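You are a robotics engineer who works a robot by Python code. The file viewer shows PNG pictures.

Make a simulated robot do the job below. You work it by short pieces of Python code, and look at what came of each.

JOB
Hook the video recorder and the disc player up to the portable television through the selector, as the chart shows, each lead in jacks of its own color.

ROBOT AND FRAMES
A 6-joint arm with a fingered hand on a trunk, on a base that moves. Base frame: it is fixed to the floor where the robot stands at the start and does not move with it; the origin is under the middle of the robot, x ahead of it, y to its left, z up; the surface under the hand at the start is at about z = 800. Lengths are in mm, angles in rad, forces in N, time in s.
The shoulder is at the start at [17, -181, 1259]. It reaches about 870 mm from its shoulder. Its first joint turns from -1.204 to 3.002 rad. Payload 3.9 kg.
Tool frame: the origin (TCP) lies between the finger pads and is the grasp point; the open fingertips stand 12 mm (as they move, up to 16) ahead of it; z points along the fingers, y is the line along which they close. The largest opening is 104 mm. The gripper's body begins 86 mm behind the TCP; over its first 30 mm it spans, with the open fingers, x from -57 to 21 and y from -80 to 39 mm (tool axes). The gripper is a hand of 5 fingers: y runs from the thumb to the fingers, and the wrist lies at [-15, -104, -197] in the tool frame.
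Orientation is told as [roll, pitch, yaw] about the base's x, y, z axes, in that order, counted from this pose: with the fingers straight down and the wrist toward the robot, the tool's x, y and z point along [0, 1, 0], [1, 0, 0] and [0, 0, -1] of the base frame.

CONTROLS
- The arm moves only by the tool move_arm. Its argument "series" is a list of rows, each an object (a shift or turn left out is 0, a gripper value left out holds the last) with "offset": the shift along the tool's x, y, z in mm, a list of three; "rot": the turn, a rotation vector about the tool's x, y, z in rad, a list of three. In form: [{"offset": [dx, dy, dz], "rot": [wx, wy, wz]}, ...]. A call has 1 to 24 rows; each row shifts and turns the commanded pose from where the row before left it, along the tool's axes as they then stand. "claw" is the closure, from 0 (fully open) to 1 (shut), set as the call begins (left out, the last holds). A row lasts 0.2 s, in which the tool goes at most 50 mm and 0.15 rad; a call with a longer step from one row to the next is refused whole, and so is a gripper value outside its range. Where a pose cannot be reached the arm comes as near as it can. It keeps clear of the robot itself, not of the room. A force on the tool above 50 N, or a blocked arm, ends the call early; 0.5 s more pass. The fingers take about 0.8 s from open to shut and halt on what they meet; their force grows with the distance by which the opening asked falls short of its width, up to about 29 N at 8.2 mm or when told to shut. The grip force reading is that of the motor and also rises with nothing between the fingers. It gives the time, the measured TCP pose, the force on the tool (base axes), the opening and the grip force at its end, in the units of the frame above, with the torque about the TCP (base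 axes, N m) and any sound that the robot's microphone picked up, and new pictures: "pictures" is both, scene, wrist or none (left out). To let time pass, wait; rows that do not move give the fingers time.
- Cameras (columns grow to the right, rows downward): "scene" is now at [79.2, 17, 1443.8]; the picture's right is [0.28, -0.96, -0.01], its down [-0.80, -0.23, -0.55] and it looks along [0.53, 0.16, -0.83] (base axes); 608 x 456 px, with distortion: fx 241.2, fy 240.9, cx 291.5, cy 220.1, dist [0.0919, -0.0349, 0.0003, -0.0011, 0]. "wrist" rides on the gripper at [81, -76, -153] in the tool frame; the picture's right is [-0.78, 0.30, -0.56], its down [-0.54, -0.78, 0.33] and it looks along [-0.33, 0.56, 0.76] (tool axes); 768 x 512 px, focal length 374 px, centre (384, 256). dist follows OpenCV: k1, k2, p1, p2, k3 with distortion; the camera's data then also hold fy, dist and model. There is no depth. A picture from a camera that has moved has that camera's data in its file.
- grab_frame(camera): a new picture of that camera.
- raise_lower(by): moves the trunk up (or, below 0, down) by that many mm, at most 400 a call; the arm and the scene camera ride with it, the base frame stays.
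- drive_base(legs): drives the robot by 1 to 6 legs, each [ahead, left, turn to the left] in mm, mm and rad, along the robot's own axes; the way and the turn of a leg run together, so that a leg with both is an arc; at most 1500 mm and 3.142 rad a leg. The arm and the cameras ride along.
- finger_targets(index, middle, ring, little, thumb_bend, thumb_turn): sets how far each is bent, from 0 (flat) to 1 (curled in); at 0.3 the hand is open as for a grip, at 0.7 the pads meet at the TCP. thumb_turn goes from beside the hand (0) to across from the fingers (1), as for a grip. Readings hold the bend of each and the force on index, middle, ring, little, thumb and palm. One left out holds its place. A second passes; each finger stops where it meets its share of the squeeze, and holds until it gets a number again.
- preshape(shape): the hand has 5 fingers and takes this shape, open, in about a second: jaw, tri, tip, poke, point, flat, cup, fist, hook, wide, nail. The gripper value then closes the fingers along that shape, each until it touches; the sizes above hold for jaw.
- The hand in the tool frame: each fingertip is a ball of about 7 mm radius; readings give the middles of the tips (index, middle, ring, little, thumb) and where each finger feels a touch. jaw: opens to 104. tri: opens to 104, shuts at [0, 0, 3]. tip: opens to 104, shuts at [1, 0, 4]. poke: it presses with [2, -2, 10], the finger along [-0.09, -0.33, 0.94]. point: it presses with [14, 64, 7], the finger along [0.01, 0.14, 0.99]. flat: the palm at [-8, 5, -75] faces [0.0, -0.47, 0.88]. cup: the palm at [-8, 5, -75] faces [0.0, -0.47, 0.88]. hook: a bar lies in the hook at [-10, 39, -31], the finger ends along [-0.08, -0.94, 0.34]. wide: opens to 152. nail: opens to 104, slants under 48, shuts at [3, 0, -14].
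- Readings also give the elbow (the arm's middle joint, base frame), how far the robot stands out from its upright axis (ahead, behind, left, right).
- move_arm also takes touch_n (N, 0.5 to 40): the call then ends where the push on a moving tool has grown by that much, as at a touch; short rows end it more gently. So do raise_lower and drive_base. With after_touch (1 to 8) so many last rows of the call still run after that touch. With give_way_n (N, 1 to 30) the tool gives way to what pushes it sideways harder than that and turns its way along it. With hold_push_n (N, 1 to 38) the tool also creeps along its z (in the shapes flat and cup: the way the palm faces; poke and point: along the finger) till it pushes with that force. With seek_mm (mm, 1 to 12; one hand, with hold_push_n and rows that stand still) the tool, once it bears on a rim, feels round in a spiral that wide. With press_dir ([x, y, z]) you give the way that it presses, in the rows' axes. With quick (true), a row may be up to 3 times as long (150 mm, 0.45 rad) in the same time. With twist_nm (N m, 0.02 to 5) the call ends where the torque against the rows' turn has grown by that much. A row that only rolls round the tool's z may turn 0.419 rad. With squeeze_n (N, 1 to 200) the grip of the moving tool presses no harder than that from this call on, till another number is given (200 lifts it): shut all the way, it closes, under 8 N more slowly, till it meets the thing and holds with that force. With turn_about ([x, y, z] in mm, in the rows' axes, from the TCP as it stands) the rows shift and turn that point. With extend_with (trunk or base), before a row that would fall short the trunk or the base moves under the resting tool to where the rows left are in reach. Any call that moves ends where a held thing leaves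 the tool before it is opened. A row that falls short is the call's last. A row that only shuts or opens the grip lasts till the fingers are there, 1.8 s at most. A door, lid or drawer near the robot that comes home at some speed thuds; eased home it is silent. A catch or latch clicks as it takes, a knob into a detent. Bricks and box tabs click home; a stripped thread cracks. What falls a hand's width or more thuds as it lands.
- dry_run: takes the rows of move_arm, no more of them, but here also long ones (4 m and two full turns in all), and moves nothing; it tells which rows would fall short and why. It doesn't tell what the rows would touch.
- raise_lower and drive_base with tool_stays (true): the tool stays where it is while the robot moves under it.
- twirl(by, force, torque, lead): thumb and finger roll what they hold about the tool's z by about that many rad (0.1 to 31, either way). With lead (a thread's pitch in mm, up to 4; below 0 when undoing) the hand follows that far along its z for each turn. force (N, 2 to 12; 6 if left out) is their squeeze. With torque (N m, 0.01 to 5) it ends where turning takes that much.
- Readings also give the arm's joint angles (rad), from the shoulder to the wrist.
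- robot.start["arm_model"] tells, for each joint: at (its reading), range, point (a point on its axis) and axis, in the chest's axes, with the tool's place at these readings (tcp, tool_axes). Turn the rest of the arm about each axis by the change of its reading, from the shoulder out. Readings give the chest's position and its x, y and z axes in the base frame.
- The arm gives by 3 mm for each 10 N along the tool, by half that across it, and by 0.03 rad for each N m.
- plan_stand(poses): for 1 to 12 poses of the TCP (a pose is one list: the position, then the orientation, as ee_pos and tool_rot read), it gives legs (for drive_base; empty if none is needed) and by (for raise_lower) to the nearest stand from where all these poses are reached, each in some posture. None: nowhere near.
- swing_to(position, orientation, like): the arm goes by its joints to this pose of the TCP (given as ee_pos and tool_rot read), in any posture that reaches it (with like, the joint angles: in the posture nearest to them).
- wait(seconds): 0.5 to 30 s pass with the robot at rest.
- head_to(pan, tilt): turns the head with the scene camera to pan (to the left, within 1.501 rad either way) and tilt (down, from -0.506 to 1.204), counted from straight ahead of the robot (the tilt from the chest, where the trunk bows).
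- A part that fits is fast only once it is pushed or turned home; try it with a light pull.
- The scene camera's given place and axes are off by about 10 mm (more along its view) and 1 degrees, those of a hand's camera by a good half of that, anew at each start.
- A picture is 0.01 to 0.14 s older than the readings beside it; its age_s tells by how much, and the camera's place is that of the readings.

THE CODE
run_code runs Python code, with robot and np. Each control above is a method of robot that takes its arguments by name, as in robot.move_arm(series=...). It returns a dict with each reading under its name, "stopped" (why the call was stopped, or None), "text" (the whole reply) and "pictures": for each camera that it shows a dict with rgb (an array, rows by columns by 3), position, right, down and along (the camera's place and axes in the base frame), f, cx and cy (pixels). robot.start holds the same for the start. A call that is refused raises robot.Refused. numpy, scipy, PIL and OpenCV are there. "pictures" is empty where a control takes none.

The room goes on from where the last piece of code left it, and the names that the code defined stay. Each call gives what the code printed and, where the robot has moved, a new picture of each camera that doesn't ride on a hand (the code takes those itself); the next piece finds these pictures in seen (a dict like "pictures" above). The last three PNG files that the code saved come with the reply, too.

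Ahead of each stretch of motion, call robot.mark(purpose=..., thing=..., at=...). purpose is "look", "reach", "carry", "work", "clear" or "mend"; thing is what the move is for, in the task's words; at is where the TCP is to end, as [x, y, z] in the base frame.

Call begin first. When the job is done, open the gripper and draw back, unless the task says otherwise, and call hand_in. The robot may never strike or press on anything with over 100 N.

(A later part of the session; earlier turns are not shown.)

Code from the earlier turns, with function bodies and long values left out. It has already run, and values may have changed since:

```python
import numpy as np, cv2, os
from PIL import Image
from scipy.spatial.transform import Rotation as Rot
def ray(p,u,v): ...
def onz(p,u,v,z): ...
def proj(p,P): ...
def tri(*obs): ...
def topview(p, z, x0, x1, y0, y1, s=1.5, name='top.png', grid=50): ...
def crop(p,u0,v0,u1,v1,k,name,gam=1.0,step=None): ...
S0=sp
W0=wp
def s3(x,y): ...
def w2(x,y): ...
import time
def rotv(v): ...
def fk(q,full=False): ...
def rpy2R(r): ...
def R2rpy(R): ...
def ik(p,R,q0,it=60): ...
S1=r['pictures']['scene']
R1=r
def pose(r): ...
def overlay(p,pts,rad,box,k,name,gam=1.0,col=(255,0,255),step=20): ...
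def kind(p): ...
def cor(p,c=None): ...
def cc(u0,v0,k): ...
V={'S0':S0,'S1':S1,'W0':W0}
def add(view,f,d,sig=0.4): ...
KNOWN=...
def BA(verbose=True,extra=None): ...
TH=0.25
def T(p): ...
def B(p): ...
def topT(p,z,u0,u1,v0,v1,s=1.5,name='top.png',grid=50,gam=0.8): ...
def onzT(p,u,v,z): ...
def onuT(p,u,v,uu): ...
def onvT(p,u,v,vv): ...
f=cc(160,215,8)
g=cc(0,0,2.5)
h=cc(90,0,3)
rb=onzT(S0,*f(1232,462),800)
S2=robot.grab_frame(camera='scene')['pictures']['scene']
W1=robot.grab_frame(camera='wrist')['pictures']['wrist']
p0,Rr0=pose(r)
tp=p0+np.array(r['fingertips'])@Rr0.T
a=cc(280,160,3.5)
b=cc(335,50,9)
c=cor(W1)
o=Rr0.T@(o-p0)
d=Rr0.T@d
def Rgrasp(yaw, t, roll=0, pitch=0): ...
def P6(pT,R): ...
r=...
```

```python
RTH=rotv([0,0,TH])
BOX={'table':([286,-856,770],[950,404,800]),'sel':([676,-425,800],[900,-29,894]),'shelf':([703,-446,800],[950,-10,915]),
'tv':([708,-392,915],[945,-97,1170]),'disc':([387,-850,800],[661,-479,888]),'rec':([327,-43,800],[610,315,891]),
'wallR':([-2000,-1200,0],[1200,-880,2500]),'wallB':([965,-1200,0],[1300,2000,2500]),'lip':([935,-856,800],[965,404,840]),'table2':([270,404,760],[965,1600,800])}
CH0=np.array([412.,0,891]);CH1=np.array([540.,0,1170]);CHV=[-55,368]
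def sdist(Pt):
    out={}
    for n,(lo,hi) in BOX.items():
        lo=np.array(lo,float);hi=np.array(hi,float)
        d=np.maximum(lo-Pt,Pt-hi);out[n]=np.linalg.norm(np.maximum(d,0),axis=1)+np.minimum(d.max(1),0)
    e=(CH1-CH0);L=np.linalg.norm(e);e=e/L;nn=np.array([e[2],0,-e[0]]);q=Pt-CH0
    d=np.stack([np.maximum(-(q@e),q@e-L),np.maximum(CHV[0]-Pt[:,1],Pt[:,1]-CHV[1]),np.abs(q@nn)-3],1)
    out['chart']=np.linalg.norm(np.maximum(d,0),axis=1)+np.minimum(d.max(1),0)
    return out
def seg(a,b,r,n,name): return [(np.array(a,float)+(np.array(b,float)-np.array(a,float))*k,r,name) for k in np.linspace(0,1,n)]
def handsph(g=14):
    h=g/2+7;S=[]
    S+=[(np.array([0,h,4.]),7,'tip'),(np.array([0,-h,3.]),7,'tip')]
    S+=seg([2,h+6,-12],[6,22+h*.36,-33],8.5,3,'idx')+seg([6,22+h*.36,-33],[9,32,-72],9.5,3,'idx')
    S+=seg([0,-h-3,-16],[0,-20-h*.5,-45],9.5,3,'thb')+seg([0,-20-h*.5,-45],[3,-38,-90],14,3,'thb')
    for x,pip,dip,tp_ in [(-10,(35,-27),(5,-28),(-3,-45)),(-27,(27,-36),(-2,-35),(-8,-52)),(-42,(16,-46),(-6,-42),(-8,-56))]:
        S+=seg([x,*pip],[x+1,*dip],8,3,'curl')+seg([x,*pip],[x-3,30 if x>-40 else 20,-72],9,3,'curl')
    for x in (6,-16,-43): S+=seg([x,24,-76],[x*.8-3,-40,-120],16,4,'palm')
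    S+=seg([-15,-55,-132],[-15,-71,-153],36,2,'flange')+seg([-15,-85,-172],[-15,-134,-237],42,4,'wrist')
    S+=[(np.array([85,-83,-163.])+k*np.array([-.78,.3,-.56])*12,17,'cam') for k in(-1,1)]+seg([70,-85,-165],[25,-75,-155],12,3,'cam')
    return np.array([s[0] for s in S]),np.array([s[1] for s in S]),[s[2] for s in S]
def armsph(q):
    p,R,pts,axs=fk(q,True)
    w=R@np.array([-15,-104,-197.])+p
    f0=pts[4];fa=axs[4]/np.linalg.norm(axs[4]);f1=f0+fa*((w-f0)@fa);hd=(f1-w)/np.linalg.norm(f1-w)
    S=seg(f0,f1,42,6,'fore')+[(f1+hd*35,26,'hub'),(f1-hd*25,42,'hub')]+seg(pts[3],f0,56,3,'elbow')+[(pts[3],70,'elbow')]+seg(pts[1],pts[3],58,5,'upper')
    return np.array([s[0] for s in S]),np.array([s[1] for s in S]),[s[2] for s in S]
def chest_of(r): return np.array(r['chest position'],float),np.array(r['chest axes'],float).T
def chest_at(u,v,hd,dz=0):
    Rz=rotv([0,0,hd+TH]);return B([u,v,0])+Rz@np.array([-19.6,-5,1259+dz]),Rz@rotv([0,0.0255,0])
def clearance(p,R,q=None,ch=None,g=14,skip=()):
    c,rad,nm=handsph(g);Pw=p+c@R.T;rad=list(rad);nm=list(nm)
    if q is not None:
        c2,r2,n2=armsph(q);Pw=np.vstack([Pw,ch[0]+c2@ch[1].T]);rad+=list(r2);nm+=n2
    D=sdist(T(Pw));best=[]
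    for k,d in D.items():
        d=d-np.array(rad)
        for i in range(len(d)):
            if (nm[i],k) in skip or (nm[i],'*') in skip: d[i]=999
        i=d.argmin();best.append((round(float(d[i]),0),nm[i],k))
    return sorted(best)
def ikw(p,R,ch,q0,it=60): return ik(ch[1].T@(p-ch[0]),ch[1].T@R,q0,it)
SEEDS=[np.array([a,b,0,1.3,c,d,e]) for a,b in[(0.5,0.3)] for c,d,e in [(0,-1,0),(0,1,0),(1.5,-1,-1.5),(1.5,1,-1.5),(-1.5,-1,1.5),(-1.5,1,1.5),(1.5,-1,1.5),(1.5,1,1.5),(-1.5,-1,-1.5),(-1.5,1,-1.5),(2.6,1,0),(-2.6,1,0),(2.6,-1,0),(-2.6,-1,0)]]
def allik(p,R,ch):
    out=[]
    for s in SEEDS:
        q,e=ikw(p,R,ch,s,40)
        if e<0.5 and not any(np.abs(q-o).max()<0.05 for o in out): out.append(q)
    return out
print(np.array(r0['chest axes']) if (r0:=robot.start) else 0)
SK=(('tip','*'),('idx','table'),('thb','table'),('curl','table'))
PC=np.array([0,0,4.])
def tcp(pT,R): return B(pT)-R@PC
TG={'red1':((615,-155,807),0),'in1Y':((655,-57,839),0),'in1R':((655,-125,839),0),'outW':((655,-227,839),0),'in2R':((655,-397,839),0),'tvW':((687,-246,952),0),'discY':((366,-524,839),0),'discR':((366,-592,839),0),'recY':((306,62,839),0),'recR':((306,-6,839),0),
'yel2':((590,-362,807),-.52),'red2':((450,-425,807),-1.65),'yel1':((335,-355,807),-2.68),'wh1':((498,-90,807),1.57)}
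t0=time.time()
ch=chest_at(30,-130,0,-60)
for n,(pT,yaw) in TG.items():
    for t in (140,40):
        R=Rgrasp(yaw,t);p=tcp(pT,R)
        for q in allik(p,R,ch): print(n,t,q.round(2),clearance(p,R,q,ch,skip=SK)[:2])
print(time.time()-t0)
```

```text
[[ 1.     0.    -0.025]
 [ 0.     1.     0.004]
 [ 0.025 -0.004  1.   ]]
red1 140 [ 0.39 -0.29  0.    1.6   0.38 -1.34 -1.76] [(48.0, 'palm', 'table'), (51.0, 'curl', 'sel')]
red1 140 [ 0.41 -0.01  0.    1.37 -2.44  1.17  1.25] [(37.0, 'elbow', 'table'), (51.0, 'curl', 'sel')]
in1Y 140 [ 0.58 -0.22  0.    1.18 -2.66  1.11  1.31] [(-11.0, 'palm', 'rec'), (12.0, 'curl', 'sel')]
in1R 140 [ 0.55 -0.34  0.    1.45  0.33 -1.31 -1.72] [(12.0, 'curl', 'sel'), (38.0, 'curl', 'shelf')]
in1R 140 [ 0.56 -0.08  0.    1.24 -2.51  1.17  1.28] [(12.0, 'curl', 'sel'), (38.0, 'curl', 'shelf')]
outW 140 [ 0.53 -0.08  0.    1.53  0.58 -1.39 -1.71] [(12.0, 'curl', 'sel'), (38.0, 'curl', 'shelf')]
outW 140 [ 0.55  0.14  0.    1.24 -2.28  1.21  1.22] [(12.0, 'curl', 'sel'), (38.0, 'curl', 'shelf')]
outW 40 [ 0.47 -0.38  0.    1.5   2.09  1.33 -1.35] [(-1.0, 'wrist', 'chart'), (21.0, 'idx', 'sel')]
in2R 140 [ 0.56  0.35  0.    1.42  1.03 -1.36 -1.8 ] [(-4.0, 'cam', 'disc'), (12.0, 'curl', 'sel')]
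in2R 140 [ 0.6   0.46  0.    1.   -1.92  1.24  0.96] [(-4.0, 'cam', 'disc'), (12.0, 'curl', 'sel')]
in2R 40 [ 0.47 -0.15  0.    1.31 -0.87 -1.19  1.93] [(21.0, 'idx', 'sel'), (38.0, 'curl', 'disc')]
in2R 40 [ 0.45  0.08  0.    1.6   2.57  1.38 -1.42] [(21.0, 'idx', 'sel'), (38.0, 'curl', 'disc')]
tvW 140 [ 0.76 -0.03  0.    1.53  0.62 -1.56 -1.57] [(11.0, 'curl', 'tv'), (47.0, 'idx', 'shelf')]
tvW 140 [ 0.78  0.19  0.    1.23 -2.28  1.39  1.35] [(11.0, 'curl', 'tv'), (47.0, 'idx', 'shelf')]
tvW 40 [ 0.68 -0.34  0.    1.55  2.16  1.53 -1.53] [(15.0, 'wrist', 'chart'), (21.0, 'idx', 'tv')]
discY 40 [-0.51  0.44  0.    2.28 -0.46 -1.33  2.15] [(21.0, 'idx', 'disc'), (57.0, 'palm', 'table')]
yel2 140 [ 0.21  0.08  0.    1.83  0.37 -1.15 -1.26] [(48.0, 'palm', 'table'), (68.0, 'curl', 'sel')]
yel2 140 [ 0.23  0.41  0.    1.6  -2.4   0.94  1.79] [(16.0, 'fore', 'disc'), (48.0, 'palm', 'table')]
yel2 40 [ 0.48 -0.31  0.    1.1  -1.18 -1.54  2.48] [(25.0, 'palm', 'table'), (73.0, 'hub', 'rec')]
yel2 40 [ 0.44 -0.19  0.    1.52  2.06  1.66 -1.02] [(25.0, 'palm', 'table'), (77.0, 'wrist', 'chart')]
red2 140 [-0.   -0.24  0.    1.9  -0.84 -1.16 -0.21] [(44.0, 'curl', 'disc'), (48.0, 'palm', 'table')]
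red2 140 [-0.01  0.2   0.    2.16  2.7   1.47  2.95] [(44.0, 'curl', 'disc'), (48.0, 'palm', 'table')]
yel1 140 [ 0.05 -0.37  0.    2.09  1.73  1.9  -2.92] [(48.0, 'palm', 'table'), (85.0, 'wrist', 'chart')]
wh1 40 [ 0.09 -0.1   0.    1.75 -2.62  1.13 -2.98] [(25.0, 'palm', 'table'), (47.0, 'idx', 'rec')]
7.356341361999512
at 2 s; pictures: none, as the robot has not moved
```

```python
ST={'r':r if 'ee_pos' in r else None}
def upd(r):
    if 'ee_pos' in r: ST['r']=r
    return r
def brief(r=None):
    r=r or ST['r'];p,R=pose(r);x,y,hd=r['robot x, y, heading']
    print('t',r['t'],'stop:',r['stopped'],'| pinch',T(p+R@PC).round(1),'F',T(r['force']).round(1),'M',T(r['moment']).round(2),'gap',r['finger_gap'],'grip',r['finger_force'],'ff',r['finger forces'],'\n   q',np.round(r['joint angles'],2),'base',T([x,y,0])[:2].round(0),round(hd-TH,3),'chest z',r['chest position'][2])
    std={'t','ee_pos','tool_rot','force','moment','finger_gap','finger_force','shape','bend','finger forces','fingertips','joint angles','elbow','trunk travel left (down, up)','robot x, y, heading','stands out','chest position','chest axes','head pan, tilt'}
    for l in r['text'].split('\n'):
        if l.split(':')[0] not in std: print('   >>',l)
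def leg_to(u,v,hd,frm=None):
    x,y,h=frm or ST['r']['robot x, y, heading'];D=rotv([0,0,-h])@(B([u,v,0])-[x,y,0]);ph=hd+TH-h
    k=1 if abs(ph)<1e-4 else (ph/2)/np.sin(ph/2)
    D=k*rotv([0,0,-ph/2])@D
    return [float(D[0]),float(D[1]),float(ph)]
ST['r']=R1
robot.mark(purpose='reach',thing='red lead',at=B([500,-573,1166]).tolist())
r=upd(robot.drive_base(legs=[leg_to(60,-150,0)]));brief()
r=upd(robot.head_to(pan=-0.15,tilt=0.9));S3=r['pictures']['scene'];V['S3']=S3
crop(S3,100,60,560,340,3.4,'a.png',gam=0.8,step=20)
```

```text
t 4.5 stop: None | pinch [ 504.4 -573.5 1162.2] F [ 0.6  0.7 -0.5] M [-0.02 -0.03 -0.03] gap 104.1 grip 0.1 ff [0.0, 0.0, 0.0, 0.1, 0.0, 0.1] 
   q [ 0.37  1.5   0.    2.12  1.35 -1.35  0.56] base [  68. -155.] 0.003 chest z 1258.2
at 6 s; pictures: scene, a.png
```

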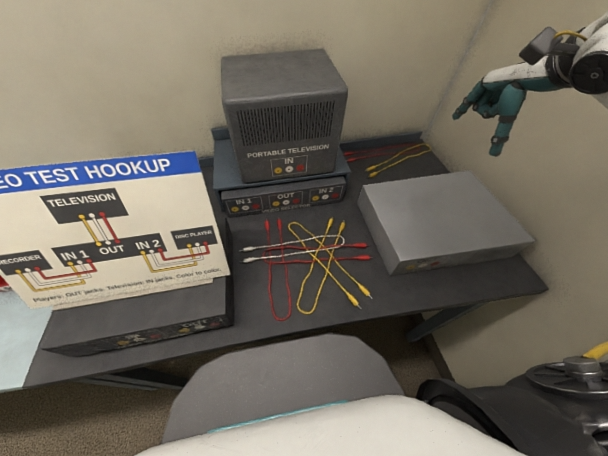

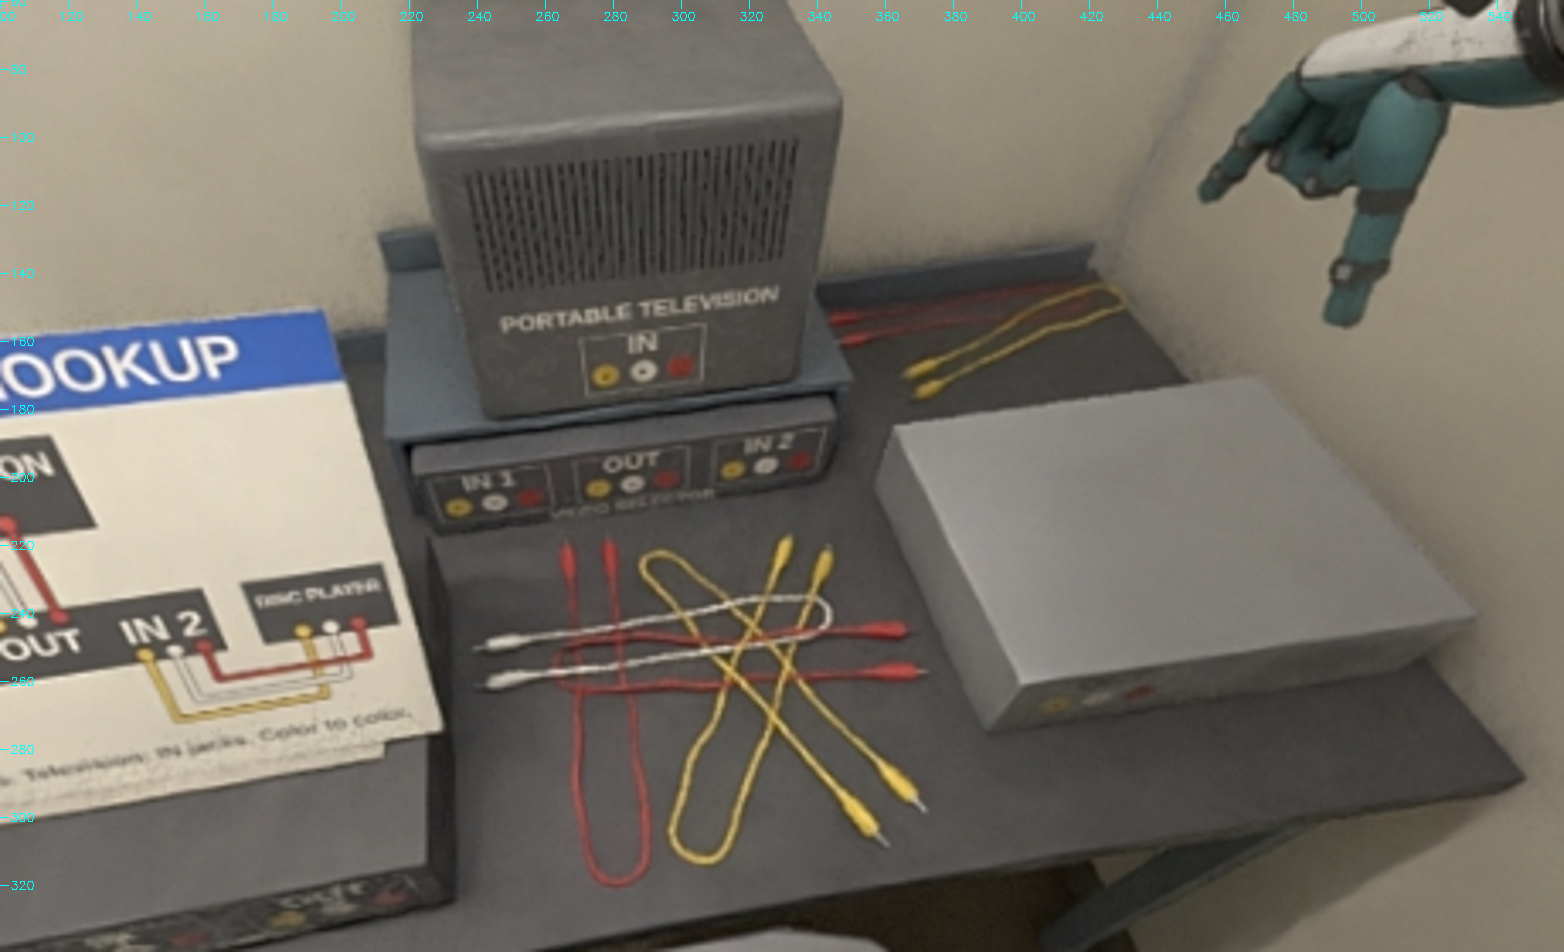

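```python
JK={}
for g_,v0 in (('i1',-57),('o',-193),('i2',-329)):
    for k,c in enumerate('YWR'): JK[g_+c]=np.array([676,v0-34*k,839.])
for k,c in enumerate('YWR'):
    JK['tv'+c]=np.array([708,-212-34*k,952.]);JK['d'+c]=np.array([387,-524-34*k,839.]);JK['r'+c]=np.array([327,62-34*k,839.])
overlay(cor(S3),B(np.array(list(JK.values()))),0,(160,140,460,345),5,'a.png',gam=0.7,step=20)
a=cc(100,60,3.4)
print('rec BRT',onzT(S3,*a(428,535),891),'BRB',onzT(S3,*a(447,590),800),'FRT',onzT(S3,*a(426,864),891),'FRB',onzT(S3,*a(456,903),800))
print('chart TR',onvT(S3,*a(322,310),-55),T(tri((cor(S3),*a(322,310)),(cor(S0),*h(710,303)))[0]),'BR',T(tri((cor(S3),*a(442,731)),(cor(S0),*h(688,681)))[0]))
print('shelf FL',onzT(S3,*a(387,440),915),'TV FL',onuT(S3,*a(420,140),708),onuT(S3,*a(841,95),708))
W2=robot.grab_frame(camera='wrist')['pictures']['wrist'];V['W2']=W2
crop(W2,0,0,768,512,2,'b.png')
```

```text
rec BRT [602.759 -41.656 891.   ] BRB [607.278 -38.504 800.   ] FRT [327.922 -41.953 891.   ] FRB [325.867 -43.322 800.   ]
chart TR [ 524.781  -55.    1179.279] [ 528.75   -53.826 1176.103] BR [412.15  -55.167 904.811]
shelf FL [698.21  -11.674 915.   ] TV FL [ 708.    -102.955 1169.032] [ 708.    -388.246 1172.203]
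at 6 s; pictures: a.png, b.png
```

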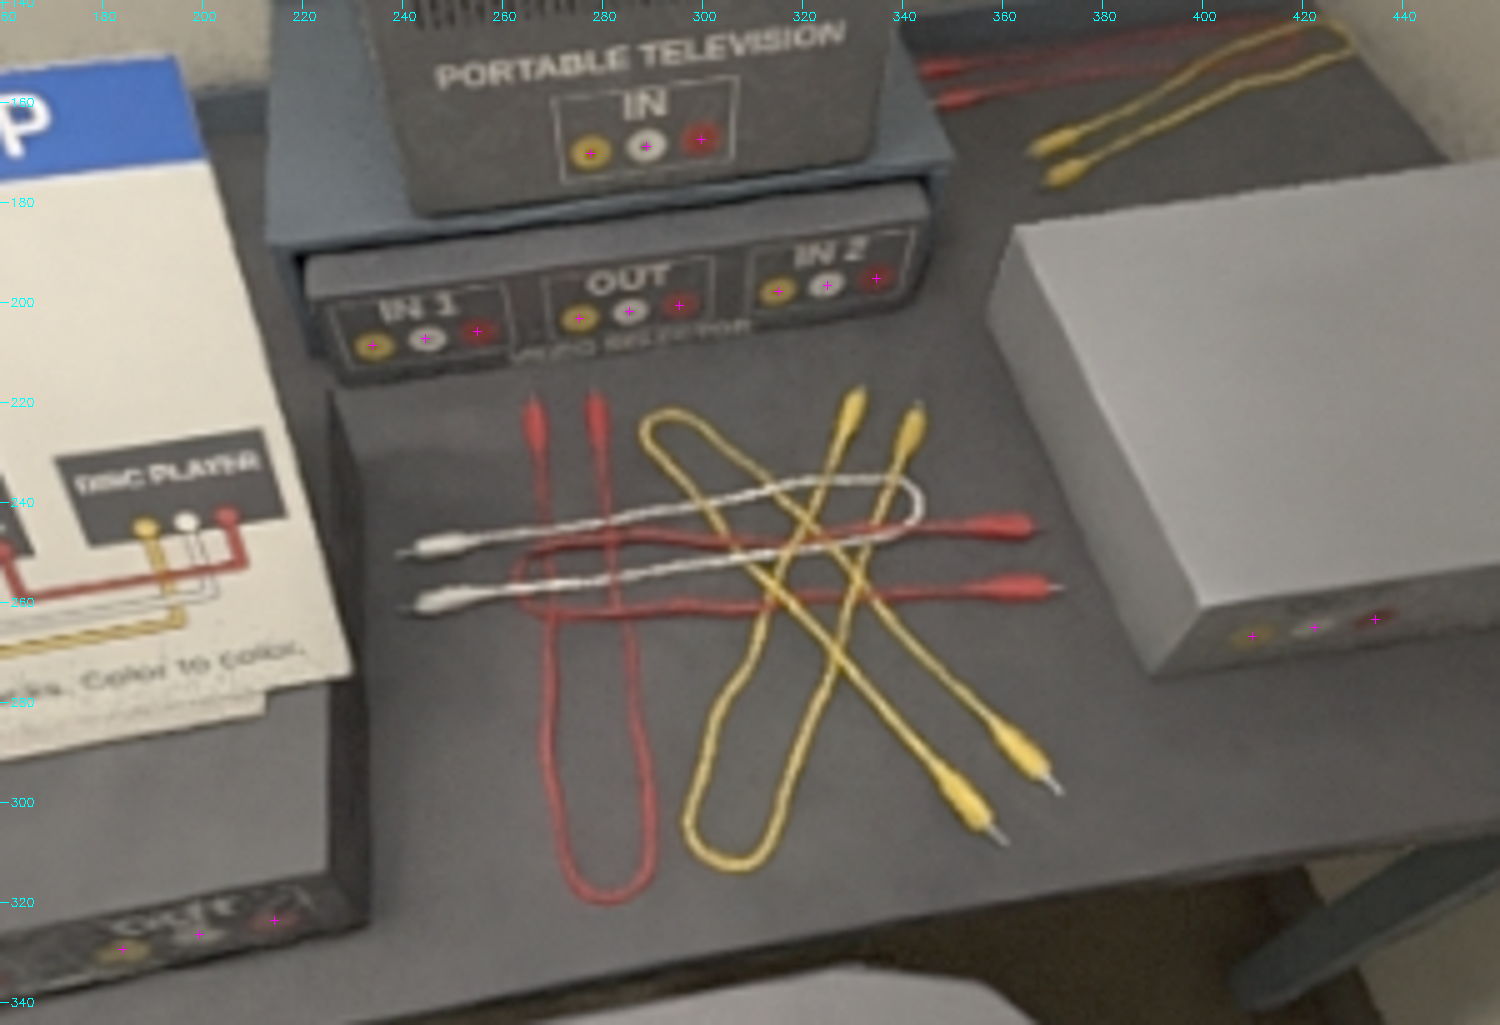

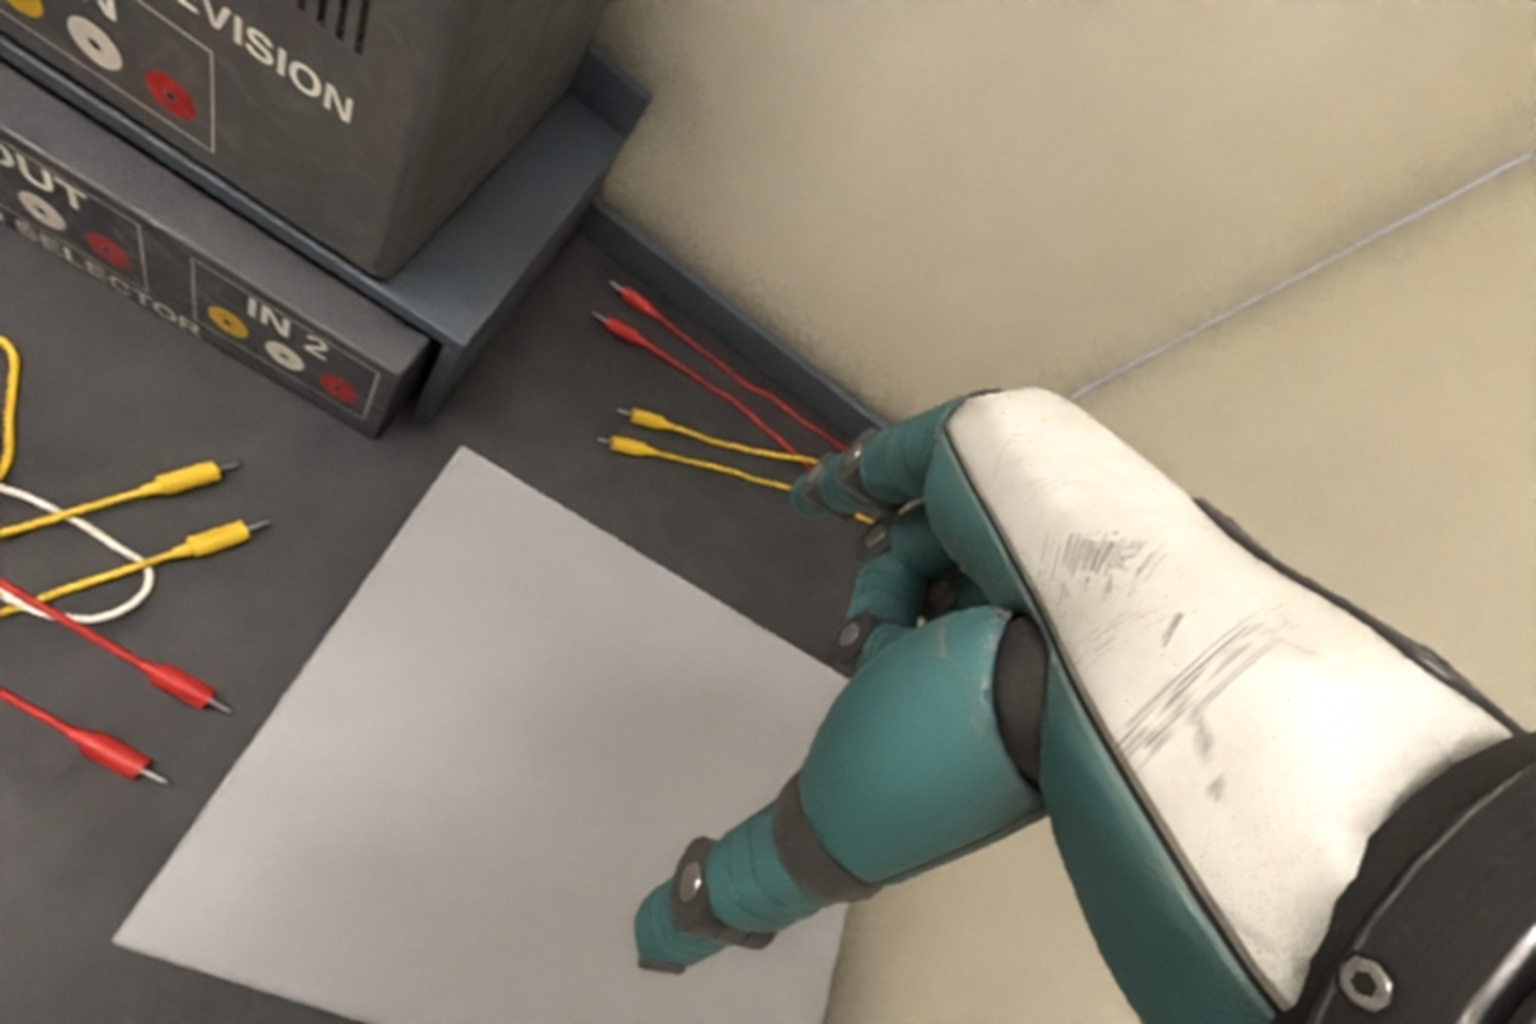

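```python
BOX['rec']=([327,-43,800],[605,315,891]);CH0=np.array([408.,0,893]);CH1=np.array([529.,0,1177])
from scipy.spatial.transform import Slerp
def path(p0,R0,wps,vmax=42,wmax=0.13,blend=0.5,ease=True):
    # wps: list of (p,R) in the base frame; corners are rounded; returns the poses of the rows
    Ps=[np.array(p0,float)]+[np.array(w[0],float) for w in wps];Rs=[R0]+[w[1] for w in wps]
    def lerp(a,b,k): return (a[0]+(b[0]-a[0])*k,a[1]@rotv(Rot.from_matrix(a[1].T@b[1]).as_rotvec()*k))
    N=list(zip(Ps,Rs));dense=[N[0]];cur=N[0]
    for i in range(1,len(N)):
        if i<len(N)-1:
            l0=np.linalg.norm(N[i][0]-N[i-1][0])+1e-6;l1=np.linalg.norm(N[i+1][0]-N[i][0])+1e-6
            m=max(blend*min(l0,l1),1e-6)
            a=lerp(N[i],N[i-1],min(.5,m/l0));b=lerp(N[i],N[i+1],min(.5,m/l1))
            dense+=[lerp(cur,a,k) for k in np.linspace(0,1,25)[1:]]
            dense+=[lerp(lerp(a,N[i],k),lerp(N[i],b,k),k) for k in np.linspace(0,1,15)[1:]];cur=b
        else: dense+=[lerp(cur,N[i],k) for k in np.linspace(0,1,25)[1:]]
    s=[0]
    for a,b in zip(dense[:-1],dense[1:]):
        s.append(s[-1]+max(np.linalg.norm(b[0]-a[0])/vmax,np.linalg.norm(Rot.from_matrix(a[1].T@b[1]).as_rotvec())/wmax,1e-9))
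    s=np.array(s);L=s[-1]
    n=max(1,int(np.ceil(L)))
    while True:
        w=np.ones(n)
        if ease and n>=3: w[0]=.5;w[-1]=.35
        if ease and n>=5: w[1]=.85;w[-2]=.7
        if w.sum()>=L: break
        n+=1
    out=[]
    for x in np.cumsum(w)/w.sum()*L:
        j=min(max(np.searchsorted(s,x),1),len(s)-1);out.append(lerp(dense[j-1],dense[j],min(1,(x-s[j-1])/(s[j]-s[j-1]))))
    return out
def rows_of(p,R,poses):
    rows=[]
    for p1,R1_ in poses:
        rows.append({'offset':[float(x) for x in R.T@(p1-p)],'rot':[float(x) for x in Rot.from_matrix(R.T@R1_).as_rotvec()]});p,R=p1,R1_
    return rows
def check(poses,q=None,ch=None,g=26,skip=SK,show=True):
    q=np.array(ST['r']['joint angles']) if q is None else q;ch=ch or chest_of(ST['r']);worst={};emax=0;jump=0
    for i,(p,R) in enumerate(poses):
        q1,e=ikw(p,R,ch,q);emax=max(emax,e);jump=max(jump,np.abs(q1-q).max());q=q1
        for d,a,b in clearance(p,R,q,ch,g,skip)[:3]:
            if d<worst.get(b,(999,))[0]: worst[b]=(d,a,b,i)
    w=sorted(worst.values())[:4]
    if show: print('rows',len(poses),'ik err',round(emax,1),'jump',round(jump,2),'q end',q.round(2),w)
    return emax,w[0][0],q
def W(pT,R): return (tcp(np.array(pT,float),R),R)
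def cur(): return pose(ST['r'])
def go(wps,claw=None,do=True,vmax=42,wmax=0.13,blend=.5,minclr=3,g=26,skip=SK,tail=0,quiet=False,**kw):
    p,R=cur();ps=path(p,R,wps,vmax,wmax,blend);e,c,q=check(ps,g=g,skip=skip,show=not quiet);rows=rows_of(p,R,ps)+[{'offset':[0,0,0]}]*tail
    if not do:
        if len(rows)<=24: print(robot.dry_run(series=rows)['text'])
        return ps
    assert e<3 and c>=minclr,('plan fails',e,c)
    for i in range(0,len(rows),24):
        a=dict(kw)
        if claw is not None: a['claw']=claw
        r=upd(robot.move_arm(series=rows[i:i+24],**a))
        if r['stopped']: break
    brief();p1,R1_=cur();print('   miss',T(p1-wps[-1][0]).round(1),T(Rot.from_matrix(R1_@wps[-1][1].T).as_rotvec()).round(3))
    return r
NP={'w':3,'s':4}
def shot(cam='wrist'):
    p=robot.grab_frame(camera=cam)['pictures'][cam];k=cam[0];n=k.upper()+str(NP[k]);NP[k]+=1;p['r']=ST['r'];p['name']=n;V[n]=p;return p
wp1=W((595,-180,1010),Rgrasp(0,163))
ps=go([wp1],do=False)
```

```text
rows 14 ik err 16.9 jump 0.28 q end [ 0.69 -0.31  0.    1.75  0.39 -2.01 -1.27] [(78.0, 'curl', 'tv', 13), (101.0, 'elbow', 'disc', 6), (105.0, 'palm', 'chart', 13), (137.0, 'elbow', 'table', 8)]
would fall short: row 9, 10 (row 9: joint 5 at its end (1 is at the shoulder); short by 36.0 mm and 0.122 rad; another posture of the arm reaches the last pose; with extend_with the robot looks for a place from which the rows are in reach)
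fingertips at the last pose, as now bent (base frame): [[607.0, 31.0, 1014.0], [617.0, -30.0, 1063.0], [631.0, -31.0, 1076.0], [640.0, -29.0, 1085.0], [636.0, -84.0, 1014.0]]
at 6 s; pictures: scene
```

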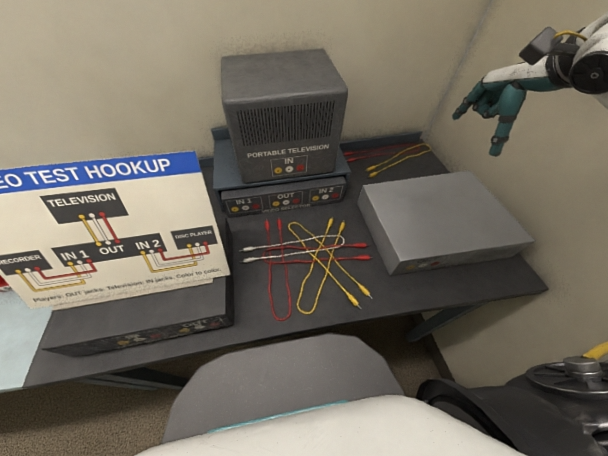

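```python
def jpath(poses,q=None,ch=None):
    q=np.array(ST['r']['joint angles']) if q is None else q;ch=ch or chest_of(ST['r']);out=[]
    for p,R in poses: q,e=ikw(p,R,ch,q);out.append(np.r_[q[[0,1,3,4,5,6]],e])
    return np.array(out)
for t,z,u in ((150,1010,615),(145,1030,620)):
    wp1=W((u,-185,z),Rgrasp(0,t))
    ps=go([wp1],do=False);print(jpath(ps).round(2)[::2])
    print('cam',T(wp1[0]+wp1[1]@[81,-76,-153]))
```

```text
rows 15 ik err 0.5 jump 0.27 q end [ 0.61 -0.33  0.    1.84  0.33 -1.87 -1.45] [(72.0, 'curl', 'tv', 14), (103.0, 'elbow', 'disc', 7), (113.0, 'palm', 'chart', 14), (125.0, 'elbow', 'table', 9)]
would fall short: row 13, 14, 15 (row 13: the arm would meet the robot's body; short by 13.0 mm and 0.052 rad; another posture of the arm reaches the last pose; with extend_with the robot looks for a place from which the rows are in reach)
fingertips at the last pose, as now bent (base frame): [[627.0, 31.0, 1013.0], [626.0, -33.0, 1060.0], [637.0, -35.0, 1075.0], [644.0, -33.0, 1087.0], [656.0, -84.0, 1013.0]]
[[ 0.33  1.5   2.13  1.34 -1.29  0.52  0.46]
 [ 0.5   1.04  2.2   1.11 -1.62  0.29  0.02]
 [ 0.55  0.7   2.23  0.92 -1.78  0.01  0.01]
 [ 0.58  0.38  2.22  0.74 -1.89 -0.32  0.01]
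 [ 0.59  0.11  2.16  0.58 -1.93 -0.67  0.01]
 [ 0.59 -0.1   2.06  0.45 -1.93 -1.    0.01]
 [ 0.6  -0.26  1.92  0.36 -1.9  -1.3   0.01]
 [ 0.61 -0.33  1.84  0.33 -1.87 -1.45  0.  ]]
cam [ 466.352 -261.    1105.466]
rows 15 ik err 0.5 jump 0.27 q end [ 0.61 -0.35  0.    1.89  0.31 -1.85 -1.49] [(73.0, 'curl', 'tv', 14), (103.0, 'elbow', 'disc', 6), (110.0, 'palm', 'chart', 14), (127.0, 'elbow', 'table', 9)]
would fall short: row 13, 14, 15 (row 13: the arm would meet the robot's body; short by 22.0 mm and 0.087 rad; another posture of the arm reaches the last pose; with extend_with the robot looks for a place from which the rows are in reach)
fingertips at the last pose, as now bent (base frame): [[632.0, 32.0, 1033.0], [627.0, -32.0, 1079.0], [637.0, -35.0, 1094.0], [643.0, -33.0, 1106.0], [661.0, -82.0, 1033.0]]
[[ 0.33  1.5   2.13  1.34 -1.29  0.52  0.47]
 [ 0.51  1.04  2.21  1.09 -1.62  0.29  0.02]
 [ 0.56  0.68  2.25  0.89 -1.79 -0.    0.01]
 [ 0.59  0.36  2.24  0.7  -1.89 -0.34  0.01]
 [ 0.59  0.09  2.18  0.54 -1.93 -0.7   0.01]
 [ 0.59 -0.12  2.09  0.42 -1.91 -1.04  0.01]
 [ 0.6  -0.28  1.97  0.34 -1.87 -1.34  0.01]
 [ 0.61 -0.35  1.89  0.31 -1.85 -1.49  0.  ]]
cam [ 463.597 -261.    1112.147]
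at 6 s; pictures: scene
```

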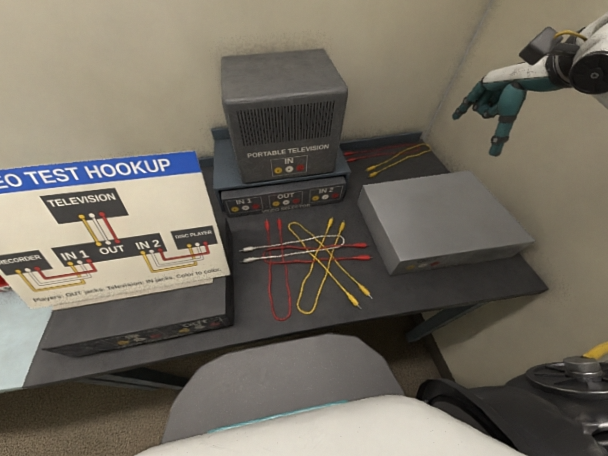

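```python
QB=np.array([0.5,0.1,0,1.5,0.5,-1.3,-1.6])
TG2={'red1':((615,-155,807),0,140,0),'in1Y':((655,-57,839),0,140,25),'in1W':((655,-91,839),0,140,10),'outW':((655,-227,839),0,140,0),'in2R':((655,-397,839),0,143,-12),'tvY':((687,-212,952),0,140,0),'tvR':((687,-280,952),0,140,0),
'yel2':((590,-362,807),-.52,140,0),'red2':((450,-425,807),-1.65,140,0),'yel1':((355,-393,807),-2.68,140,0),'wh1':((498,-90,807),1.57,40,0),'wh1B':((498,-90,807),1.57,140,0)}
def evalstand(st,TG2,allb=False):
    ch=chest_at(*st);print('stand',st)
    for n,(pT,yaw,t,ro) in TG2.items():
        R=Rgrasp(yaw,t,ro);p=tcp(pT,R)
        qs=allik(p,R,ch)
        if not qs: print('  ',n,'none')
        for q in qs:
            if allb or q[5]<0: print('  ',n,q[[0,1,3,4,5,6]].round(2),clearance(p,R,q,ch,skip=SK)[:2])
evalstand((60,-160,0.35,0),TG2,True);evalstand((70,-190,0.55,0),TG2,True)
```

```text
stand (60, -160, 0.35, 0)
   red1 [ 0.09  0.02  1.82  0.48 -1.08 -1.5 ] [(48.0, 'palm', 'table'), (51.0, 'curl', 'sel')]
   red1 [ 0.1   0.32  1.55 -2.28  0.87  1.48] [(48.0, 'palm', 'table'), (51.0, 'curl', 'sel')]
   in1Y [ 0.22 -0.    1.63  0.88 -0.85 -1.55] [(-1.0, 'idx', 'rec'), (11.0, 'curl', 'sel')]
   in1Y [ 0.25  0.13  1.24 -1.79  0.71  1.11] [(-1.0, 'idx', 'rec'), (11.0, 'curl', 'sel')]
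   in1W [ 0.24 -0.03  1.69  0.57 -1.03 -1.48] [(12.0, 'curl', 'sel'), (17.0, 'idx', 'rec')]
   in1W [ 0.26  0.21  1.39 -2.18  0.83  1.41] [(12.0, 'curl', 'sel'), (17.0, 'idx', 'rec')]
   outW [ 0.13  0.31  1.82  0.72 -1.08 -1.41] [(12.0, 'curl', 'sel'), (38.0, 'curl', 'shelf')]
   outW [ 0.15  0.52  1.48 -2.04  0.88  1.43] [(12.0, 'curl', 'sel'), (29.0, 'elbow', 'disc')]
   in2R [-0.02  0.8   1.79  1.01 -0.98 -1.4 ] [(9.0, 'curl', 'sel'), (24.0, 'cam', 'disc')]
   in2R [ 0.02  0.89  1.39 -1.76  0.86  1.29] [(9.0, 'curl', 'sel'), (24.0, 'cam', 'disc')]
   tvY [ 0.34  0.33  1.91  0.7  -1.34 -1.26] [(11.0, 'curl', 'tv'), (47.0, 'idx', 'shelf')]
   tvY [ 0.37  0.58  1.58 -2.12  1.12  1.66] [(11.0, 'curl', 'tv'), (47.0, 'idx', 'shelf')]
   tvR [ 0.24  0.62  1.93  0.94 -1.19 -1.21] [(11.0, 'curl', 'tv'), (47.0, 'idx', 'shelf')]
   tvR [ 0.28  0.77  1.54 -1.88  1.02  1.57] [(11.0, 'curl', 'tv'), (47.0, 'idx', 'shelf')]
   tvR [-0.91  2.5   1.94  2.1   0.52 -1.  ] [(11.0, 'curl', 'tv'), (47.0, 'idx', 'shelf')]
   yel2 [-0.27  0.46  1.96  0.23 -0.73 -0.69] [(48.0, 'palm', 'table'), (68.0, 'curl', 'sel')]
   yel2 [-0.26  0.88  1.8  -2.58  0.54  2.54] [(48.0, 'palm', 'table'), (63.0, 'fore', 'disc')]
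   red2 [-0.35  0.04  1.99 -0.82 -1.27  0.32] [(44.0, 'curl', 'disc'), (48.0, 'palm', 'table')]
   red2 [-0.36  0.55  2.23  2.76  1.6  -2.73] [(44.0, 'curl', 'disc'), (48.0, 'palm', 'table')]
   yel1 none
   wh1 [-0.17 -0.25  2.    0.19 -0.98  0.4 ] [(25.0, 'palm', 'table'), (47.0, 'idx', 'rec')]
   wh1 [-0.16  0.2   1.84 -2.6   0.79 -2.62] [(25.0, 'palm', 'table'), (47.0, 'idx', 'rec')]
   wh1B [ 0.47  0.18  1.04 -2.18  1.98  0.16] [(32.0, 'fore', 'sel'), (34.0, 'wrist', 'tv')]
stand (70, -190, 0.55, 0)
   red1 [-0.06  0.16  1.94  0.42 -0.96 -1.25] [(48.0, 'palm', 'table'), (51.0, 'curl', 'sel')]
   red1 [-0.05  0.51  1.69 -2.32  0.72  1.8 ] [(28.0, 'elbow', 'disc'), (48.0, 'palm', 'table')]
   in1Y [ 0.09  0.13  1.76  0.8  -0.69 -1.33] [(-1.0, 'idx', 'rec'), (11.0, 'curl', 'sel')]
   in1Y [ 0.11  0.28  1.38 -1.73  0.54  1.25] [(-1.0, 'idx', 'rec'), (11.0, 'curl', 'sel')]
   in1W [ 0.1   0.12  1.82  0.52 -0.92 -1.25] [(12.0, 'curl', 'sel'), (17.0, 'idx', 'rec')]
   in1W [ 0.12  0.39  1.53 -2.19  0.7   1.67] [(12.0, 'curl', 'sel'), (17.0, 'idx', 'rec')]
   outW [-0.11  0.53  1.96  0.66 -0.87 -1.1 ] [(12.0, 'curl', 'sel'), (38.0, 'curl', 'shelf')]
   outW [-0.08  0.78  1.63 -2.    0.64  1.73] [(12.0, 'curl', 'sel'), (38.0, 'curl', 'shelf')]
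   in2R [-0.73  1.39  1.89  0.56 -0.23 -0.39] [(9.0, 'curl', 'sel'), (24.0, 'cam', 'disc')]
   in2R [-0.85  1.88  1.85  2.78  0.16 -2.16] [(9.0, 'curl', 'sel'), (24.0, 'cam', 'disc')]
   in2R [-0.59  1.33  1.56 -1.26  0.28  1.36] [(9.0, 'curl', 'sel'), (24.0, 'cam', 'disc')]
   tvY [ 0.09  0.66  2.08  0.73 -1.11 -0.92] [(11.0, 'curl', 'tv'), (47.0, 'idx', 'shelf')]
   tvY [ 0.12  0.92  1.74 -2.01  0.87  1.96] [(11.0, 'curl', 'tv'), (47.0, 'idx', 'shelf')]
   tvY [-0.85  2.51  2.06  2.54  0.58 -1.27] [(11.0, 'curl', 'tv'), (47.0, 'idx', 'shelf')]
   tvR [-0.25  1.18  2.09  0.89 -0.62 -0.67] [(11.0, 'curl', 'tv'), (47.0, 'idx', 'shelf')]
   tvR [-0.65  2.09  2.02  2.67  0.26 -1.74] [(11.0, 'curl', 'tv'), (47.0, 'idx', 'shelf')]
   tvR [-0.17  1.25  1.7  -1.62  0.54  1.83] [(11.0, 'curl', 'tv'), (47.0, 'idx', 'shelf')]
   yel2 [-0.55  0.65  2.01 -0.13 -0.61 -0.07] [(48.0, 'palm', 'table'), (53.0, 'fore', 'disc')]
   red2 [-0.5   0.1   2.07 -0.81 -1.41  0.53] [(44.0, 'curl', 'disc'), (48.0, 'palm', 'table')]
   red2 [-0.5   0.68  2.3   2.81  1.77 -2.45] [(44.0, 'curl', 'disc'), (48.0, 'palm', 'table')]
   yel1 none
   wh1 [-0.27 -0.18  2.06  0.08 -0.87  0.64] [(25.0, 'palm', 'table'), (47.0, 'idx', 'rec')]
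   wh1 [-0.26  0.35  1.96 -2.78  0.74 -2.23] [(25.0, 'palm', 'table'), (47.0, 'idx', 'rec')]
   wh1B [ 0.28  0.22  1.62  1.21 -1.99 -2.45] [(34.0, 'wrist', 'tv'), (37.0, 'curl', 'rec')]
   wh1B [ 0.32  0.33  1.2  -1.97  1.87  0.31] [(25.0, 'fore', 'sel'), (34.0, 'wrist', 'tv')]
at 6 s; pictures: none, as the robot has not moved
```

```python
def lookat(pT):
    r=ST['r'];c,Rc=chest_of(r);d=Rc.T@(B(pT)-c)-np.array([60,0,200.])
    return dict(pan=float(np.arctan2(d[1],d[0])),tilt=float(np.arctan2(-d[2],np.hypot(d[0],d[1]))))
wp1=W((615,-190,1010),Rgrasp(0,150))
robot.mark(purpose='reach',thing='red lead',at=wp1[0].tolist())
r=upd(robot.drive_base(legs=[leg_to(45,-150,0.35)]));brief()
ps=go([wp1],do=False);print(lookat((520,-230,820)))
```

```text
t 7.3 stop: None | pinch [ 599.  -395.7 1161.8] F [0.5 0.1 0. ] M [ 0.02 -0.01 -0.01] gap 104.1 grip 0.1 ff [0.0, 0.0, 0.0, 0.1, 0.0, 0.0] 
   q [ 0.37  1.5   0.    2.11  1.35 -1.35  0.56] base [  44. -148.] 0.35 chest z 1258.3
rows 12 ik err 0.6 jump 0.17 q end [ 0.44  0.33  0.    2.08  0.76 -1.68 -1.  ] [(58.0, 'palm', 'tv', 4), (85.0, 'elbow', 'disc', 8), (114.0, 'elbow', 'table', 11), (199.0, 'elbow', 'wallR', 0)]
every row is in reach
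fingertips at the last pose, as now bent (base frame): [[627.0, 27.0, 1015.0], [626.0, -36.0, 1062.0], [637.0, -39.0, 1077.0], [644.0, -37.0, 1088.0], [656.0, -87.0, 1015.0]]
{'pan': -0.5411310257410175, 'tilt': 0.9354783395118942}
at 7 s; pictures: scene
```

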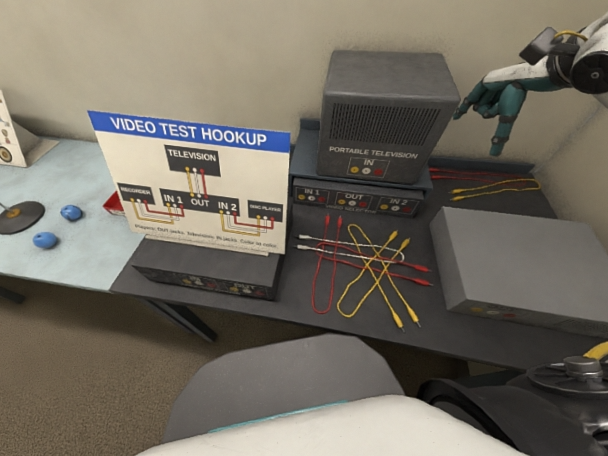

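```python
S4=shot('scene')
r=go([wp1],claw=0.75);print(r['fingertips'],r['bend'])
w=shot();crop(w,0,0,768,512,2,'a.png',gam=0.85,step=50)
```

```text
rows 12 ik err 0.6 jump 0.17 q end [ 0.44  0.33  0.    2.08  0.76 -1.68 -1.  ] [(58.0, 'palm', 'tv', 4), (85.0, 'elbow', 'disc', 8), (114.0, 'elbow', 'table', 11), (199.0, 'elbow', 'wallR', 0)]
t 10.7 stop: None | pinch [ 616.5 -188.  1013.6] F [0.1 0.3 0.6] M [-0.02 -0.    0.  ] gap 24.3 grip 0.0 ff [0.0, 0.1, 0.0, 0.0, 0.0, 0.0] 
   q [ 0.45  0.31  0.    2.09  0.75 -1.7  -1.  ] base [  44. -147.] 0.348 chest z 1259.8
   >> joints allow a turn about the tool's z of: [1.222, -0.349]
   miss [1.5 2.  3.6] [ 0.005 -0.    -0.004]
[[0.6, 19.7, 3.9], [-9.7, -3.8, -47.6], [-24.0, -6.8, -55.9], [-36.6, -8.7, -62.6], [-0.9, -20.9, 3.0]] [0.6, 0.93, 0.95, 0.96, 0.6, 1.0]
at 11 s; pictures: scene, a.png
```

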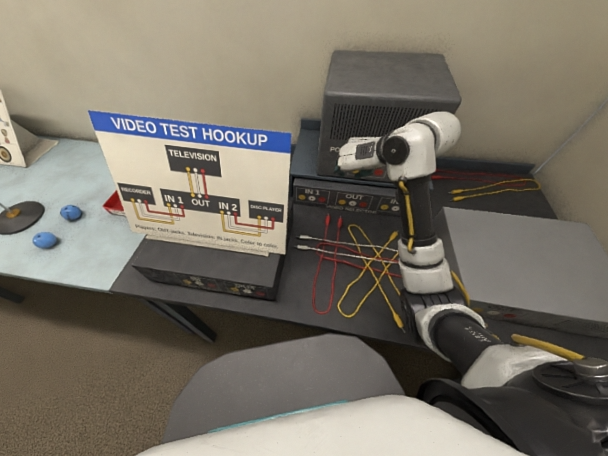

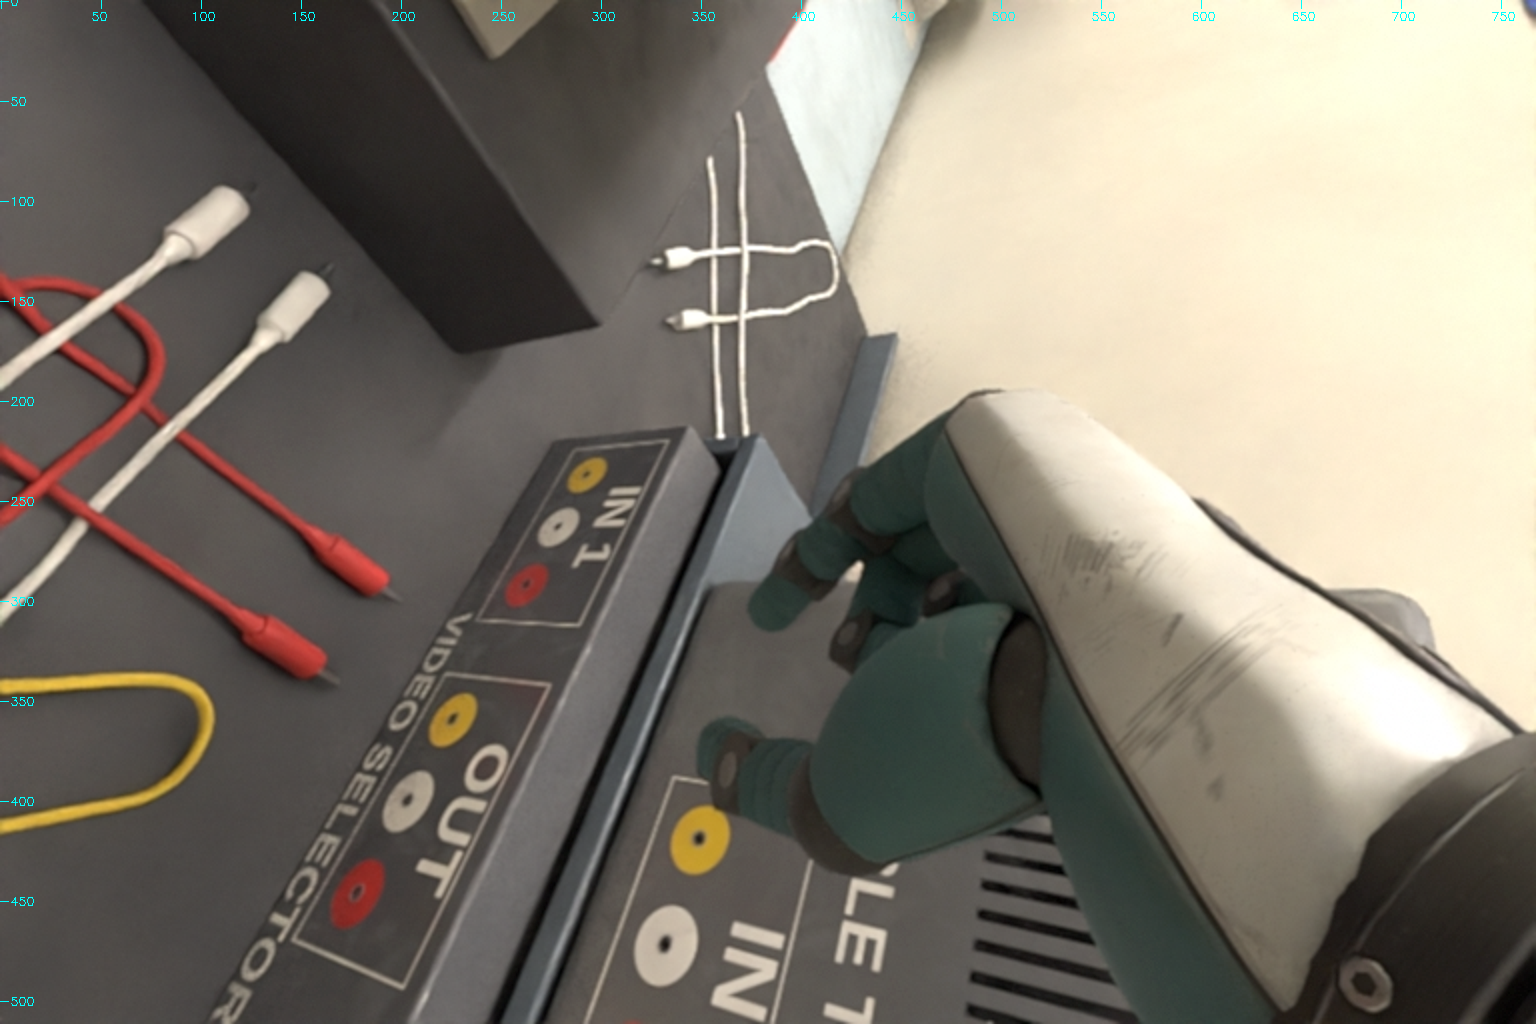

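```python
W3=V['W3']
a=cc(0,0,2)
add('W3',a,dict(i1Y=(587,475),i1W=(558,527),i1R=(527,584),oY=(453,719),oW=(407,800),oR=(356,893),tvY=(699,838),tvW=(665,943)),0.5)
add('W2',a,dict(tvW=(96,44),tvR=(169,94),oW=(43,211),oR=(107,249),i2Y=(228,322),i2W=(285,355),i2R=(338,387),dBLT=(461,446),dFLT=(112,940)),0.6)
add('S3',cc(160,140,5),dict(tvY=(592,153),tvW=(646,146),tvR=(701,140),i1Y=(374,346),i1W=(427,339),i1R=(479,332),oY=(580,318),oW=(630,312),oR=(680,306),i2Y=(778,292),i2W=(827,285),i2R=(876,279),dBLT=(1016,227),dFLT=(1200,607),dY=(1251,636),dR=(1373,620),ytA=(1008,843),ytB=(1063,794)),0.5)
p3,R3=pose(W3['r']);tp=p3+np.array(W3['r']['fingertips'])@R3.T
KNOWN+=[('W3',tp[0],*a(773,606),1.2)]
P=BA()
for n in P: print(n,T(P[n]).round(1))
topT(W3,805,600,1000,-100,550,2.2,'a.png',gam=1)
topT(W3,807,450,700,-300,0,5,'b.png',gam=1,grid=25)
overlay(cor(W3),tp,7,(320,220,480,430),5,'c.png',gam=0.7)
```

```text
rms 0.4850807932827343 {'s': array([-0.28 ,  3.702, -5.245, -0.002, -0.005,  0.017]), 'w': array([ 3.165, -0.575, -2.128,  0.011,  0.001,  0.005])}
dBLT [ 660.5 -474.9  890.4]
dFLB [ 390.  -479.6  800.7]
dFLT [ 387.9 -478.3  888.2]
dR [ 389.7 -593.3  836.7]
dW [ 382.3 -547.4  850.7]
dY [ 387.2 -521.8  840.9]
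i1R [ 673.5 -124.5  841.7]
i1W [673.2 -91.1 841.4]
i1Y [672.6 -57.5 841.8]
i2R [ 676.  -394.3  841.8]
i2W [ 675.9 -360.4  841.7]
i2Y [ 675.5 -326.2  841.7]
oR [ 674.1 -259.4  842.5]
oW [ 674.1 -225.4  842. ]
oY [ 674.2 -191.5  841.8]
selFRT [ 675.7 -422.8  896.4]
shFR [ 703.  -441.9  917.2]
tvR [ 704.1 -277.2  957.2]
tvW [ 704.6 -243.6  956.2]
tvY [ 704.7 -209.9  955.9]
ytA [ 311.4 -368.3  805.5]
ytB [ 331.5 -406.1  806.1]
at 11 s; pictures: a.png, b.png, c.png
```

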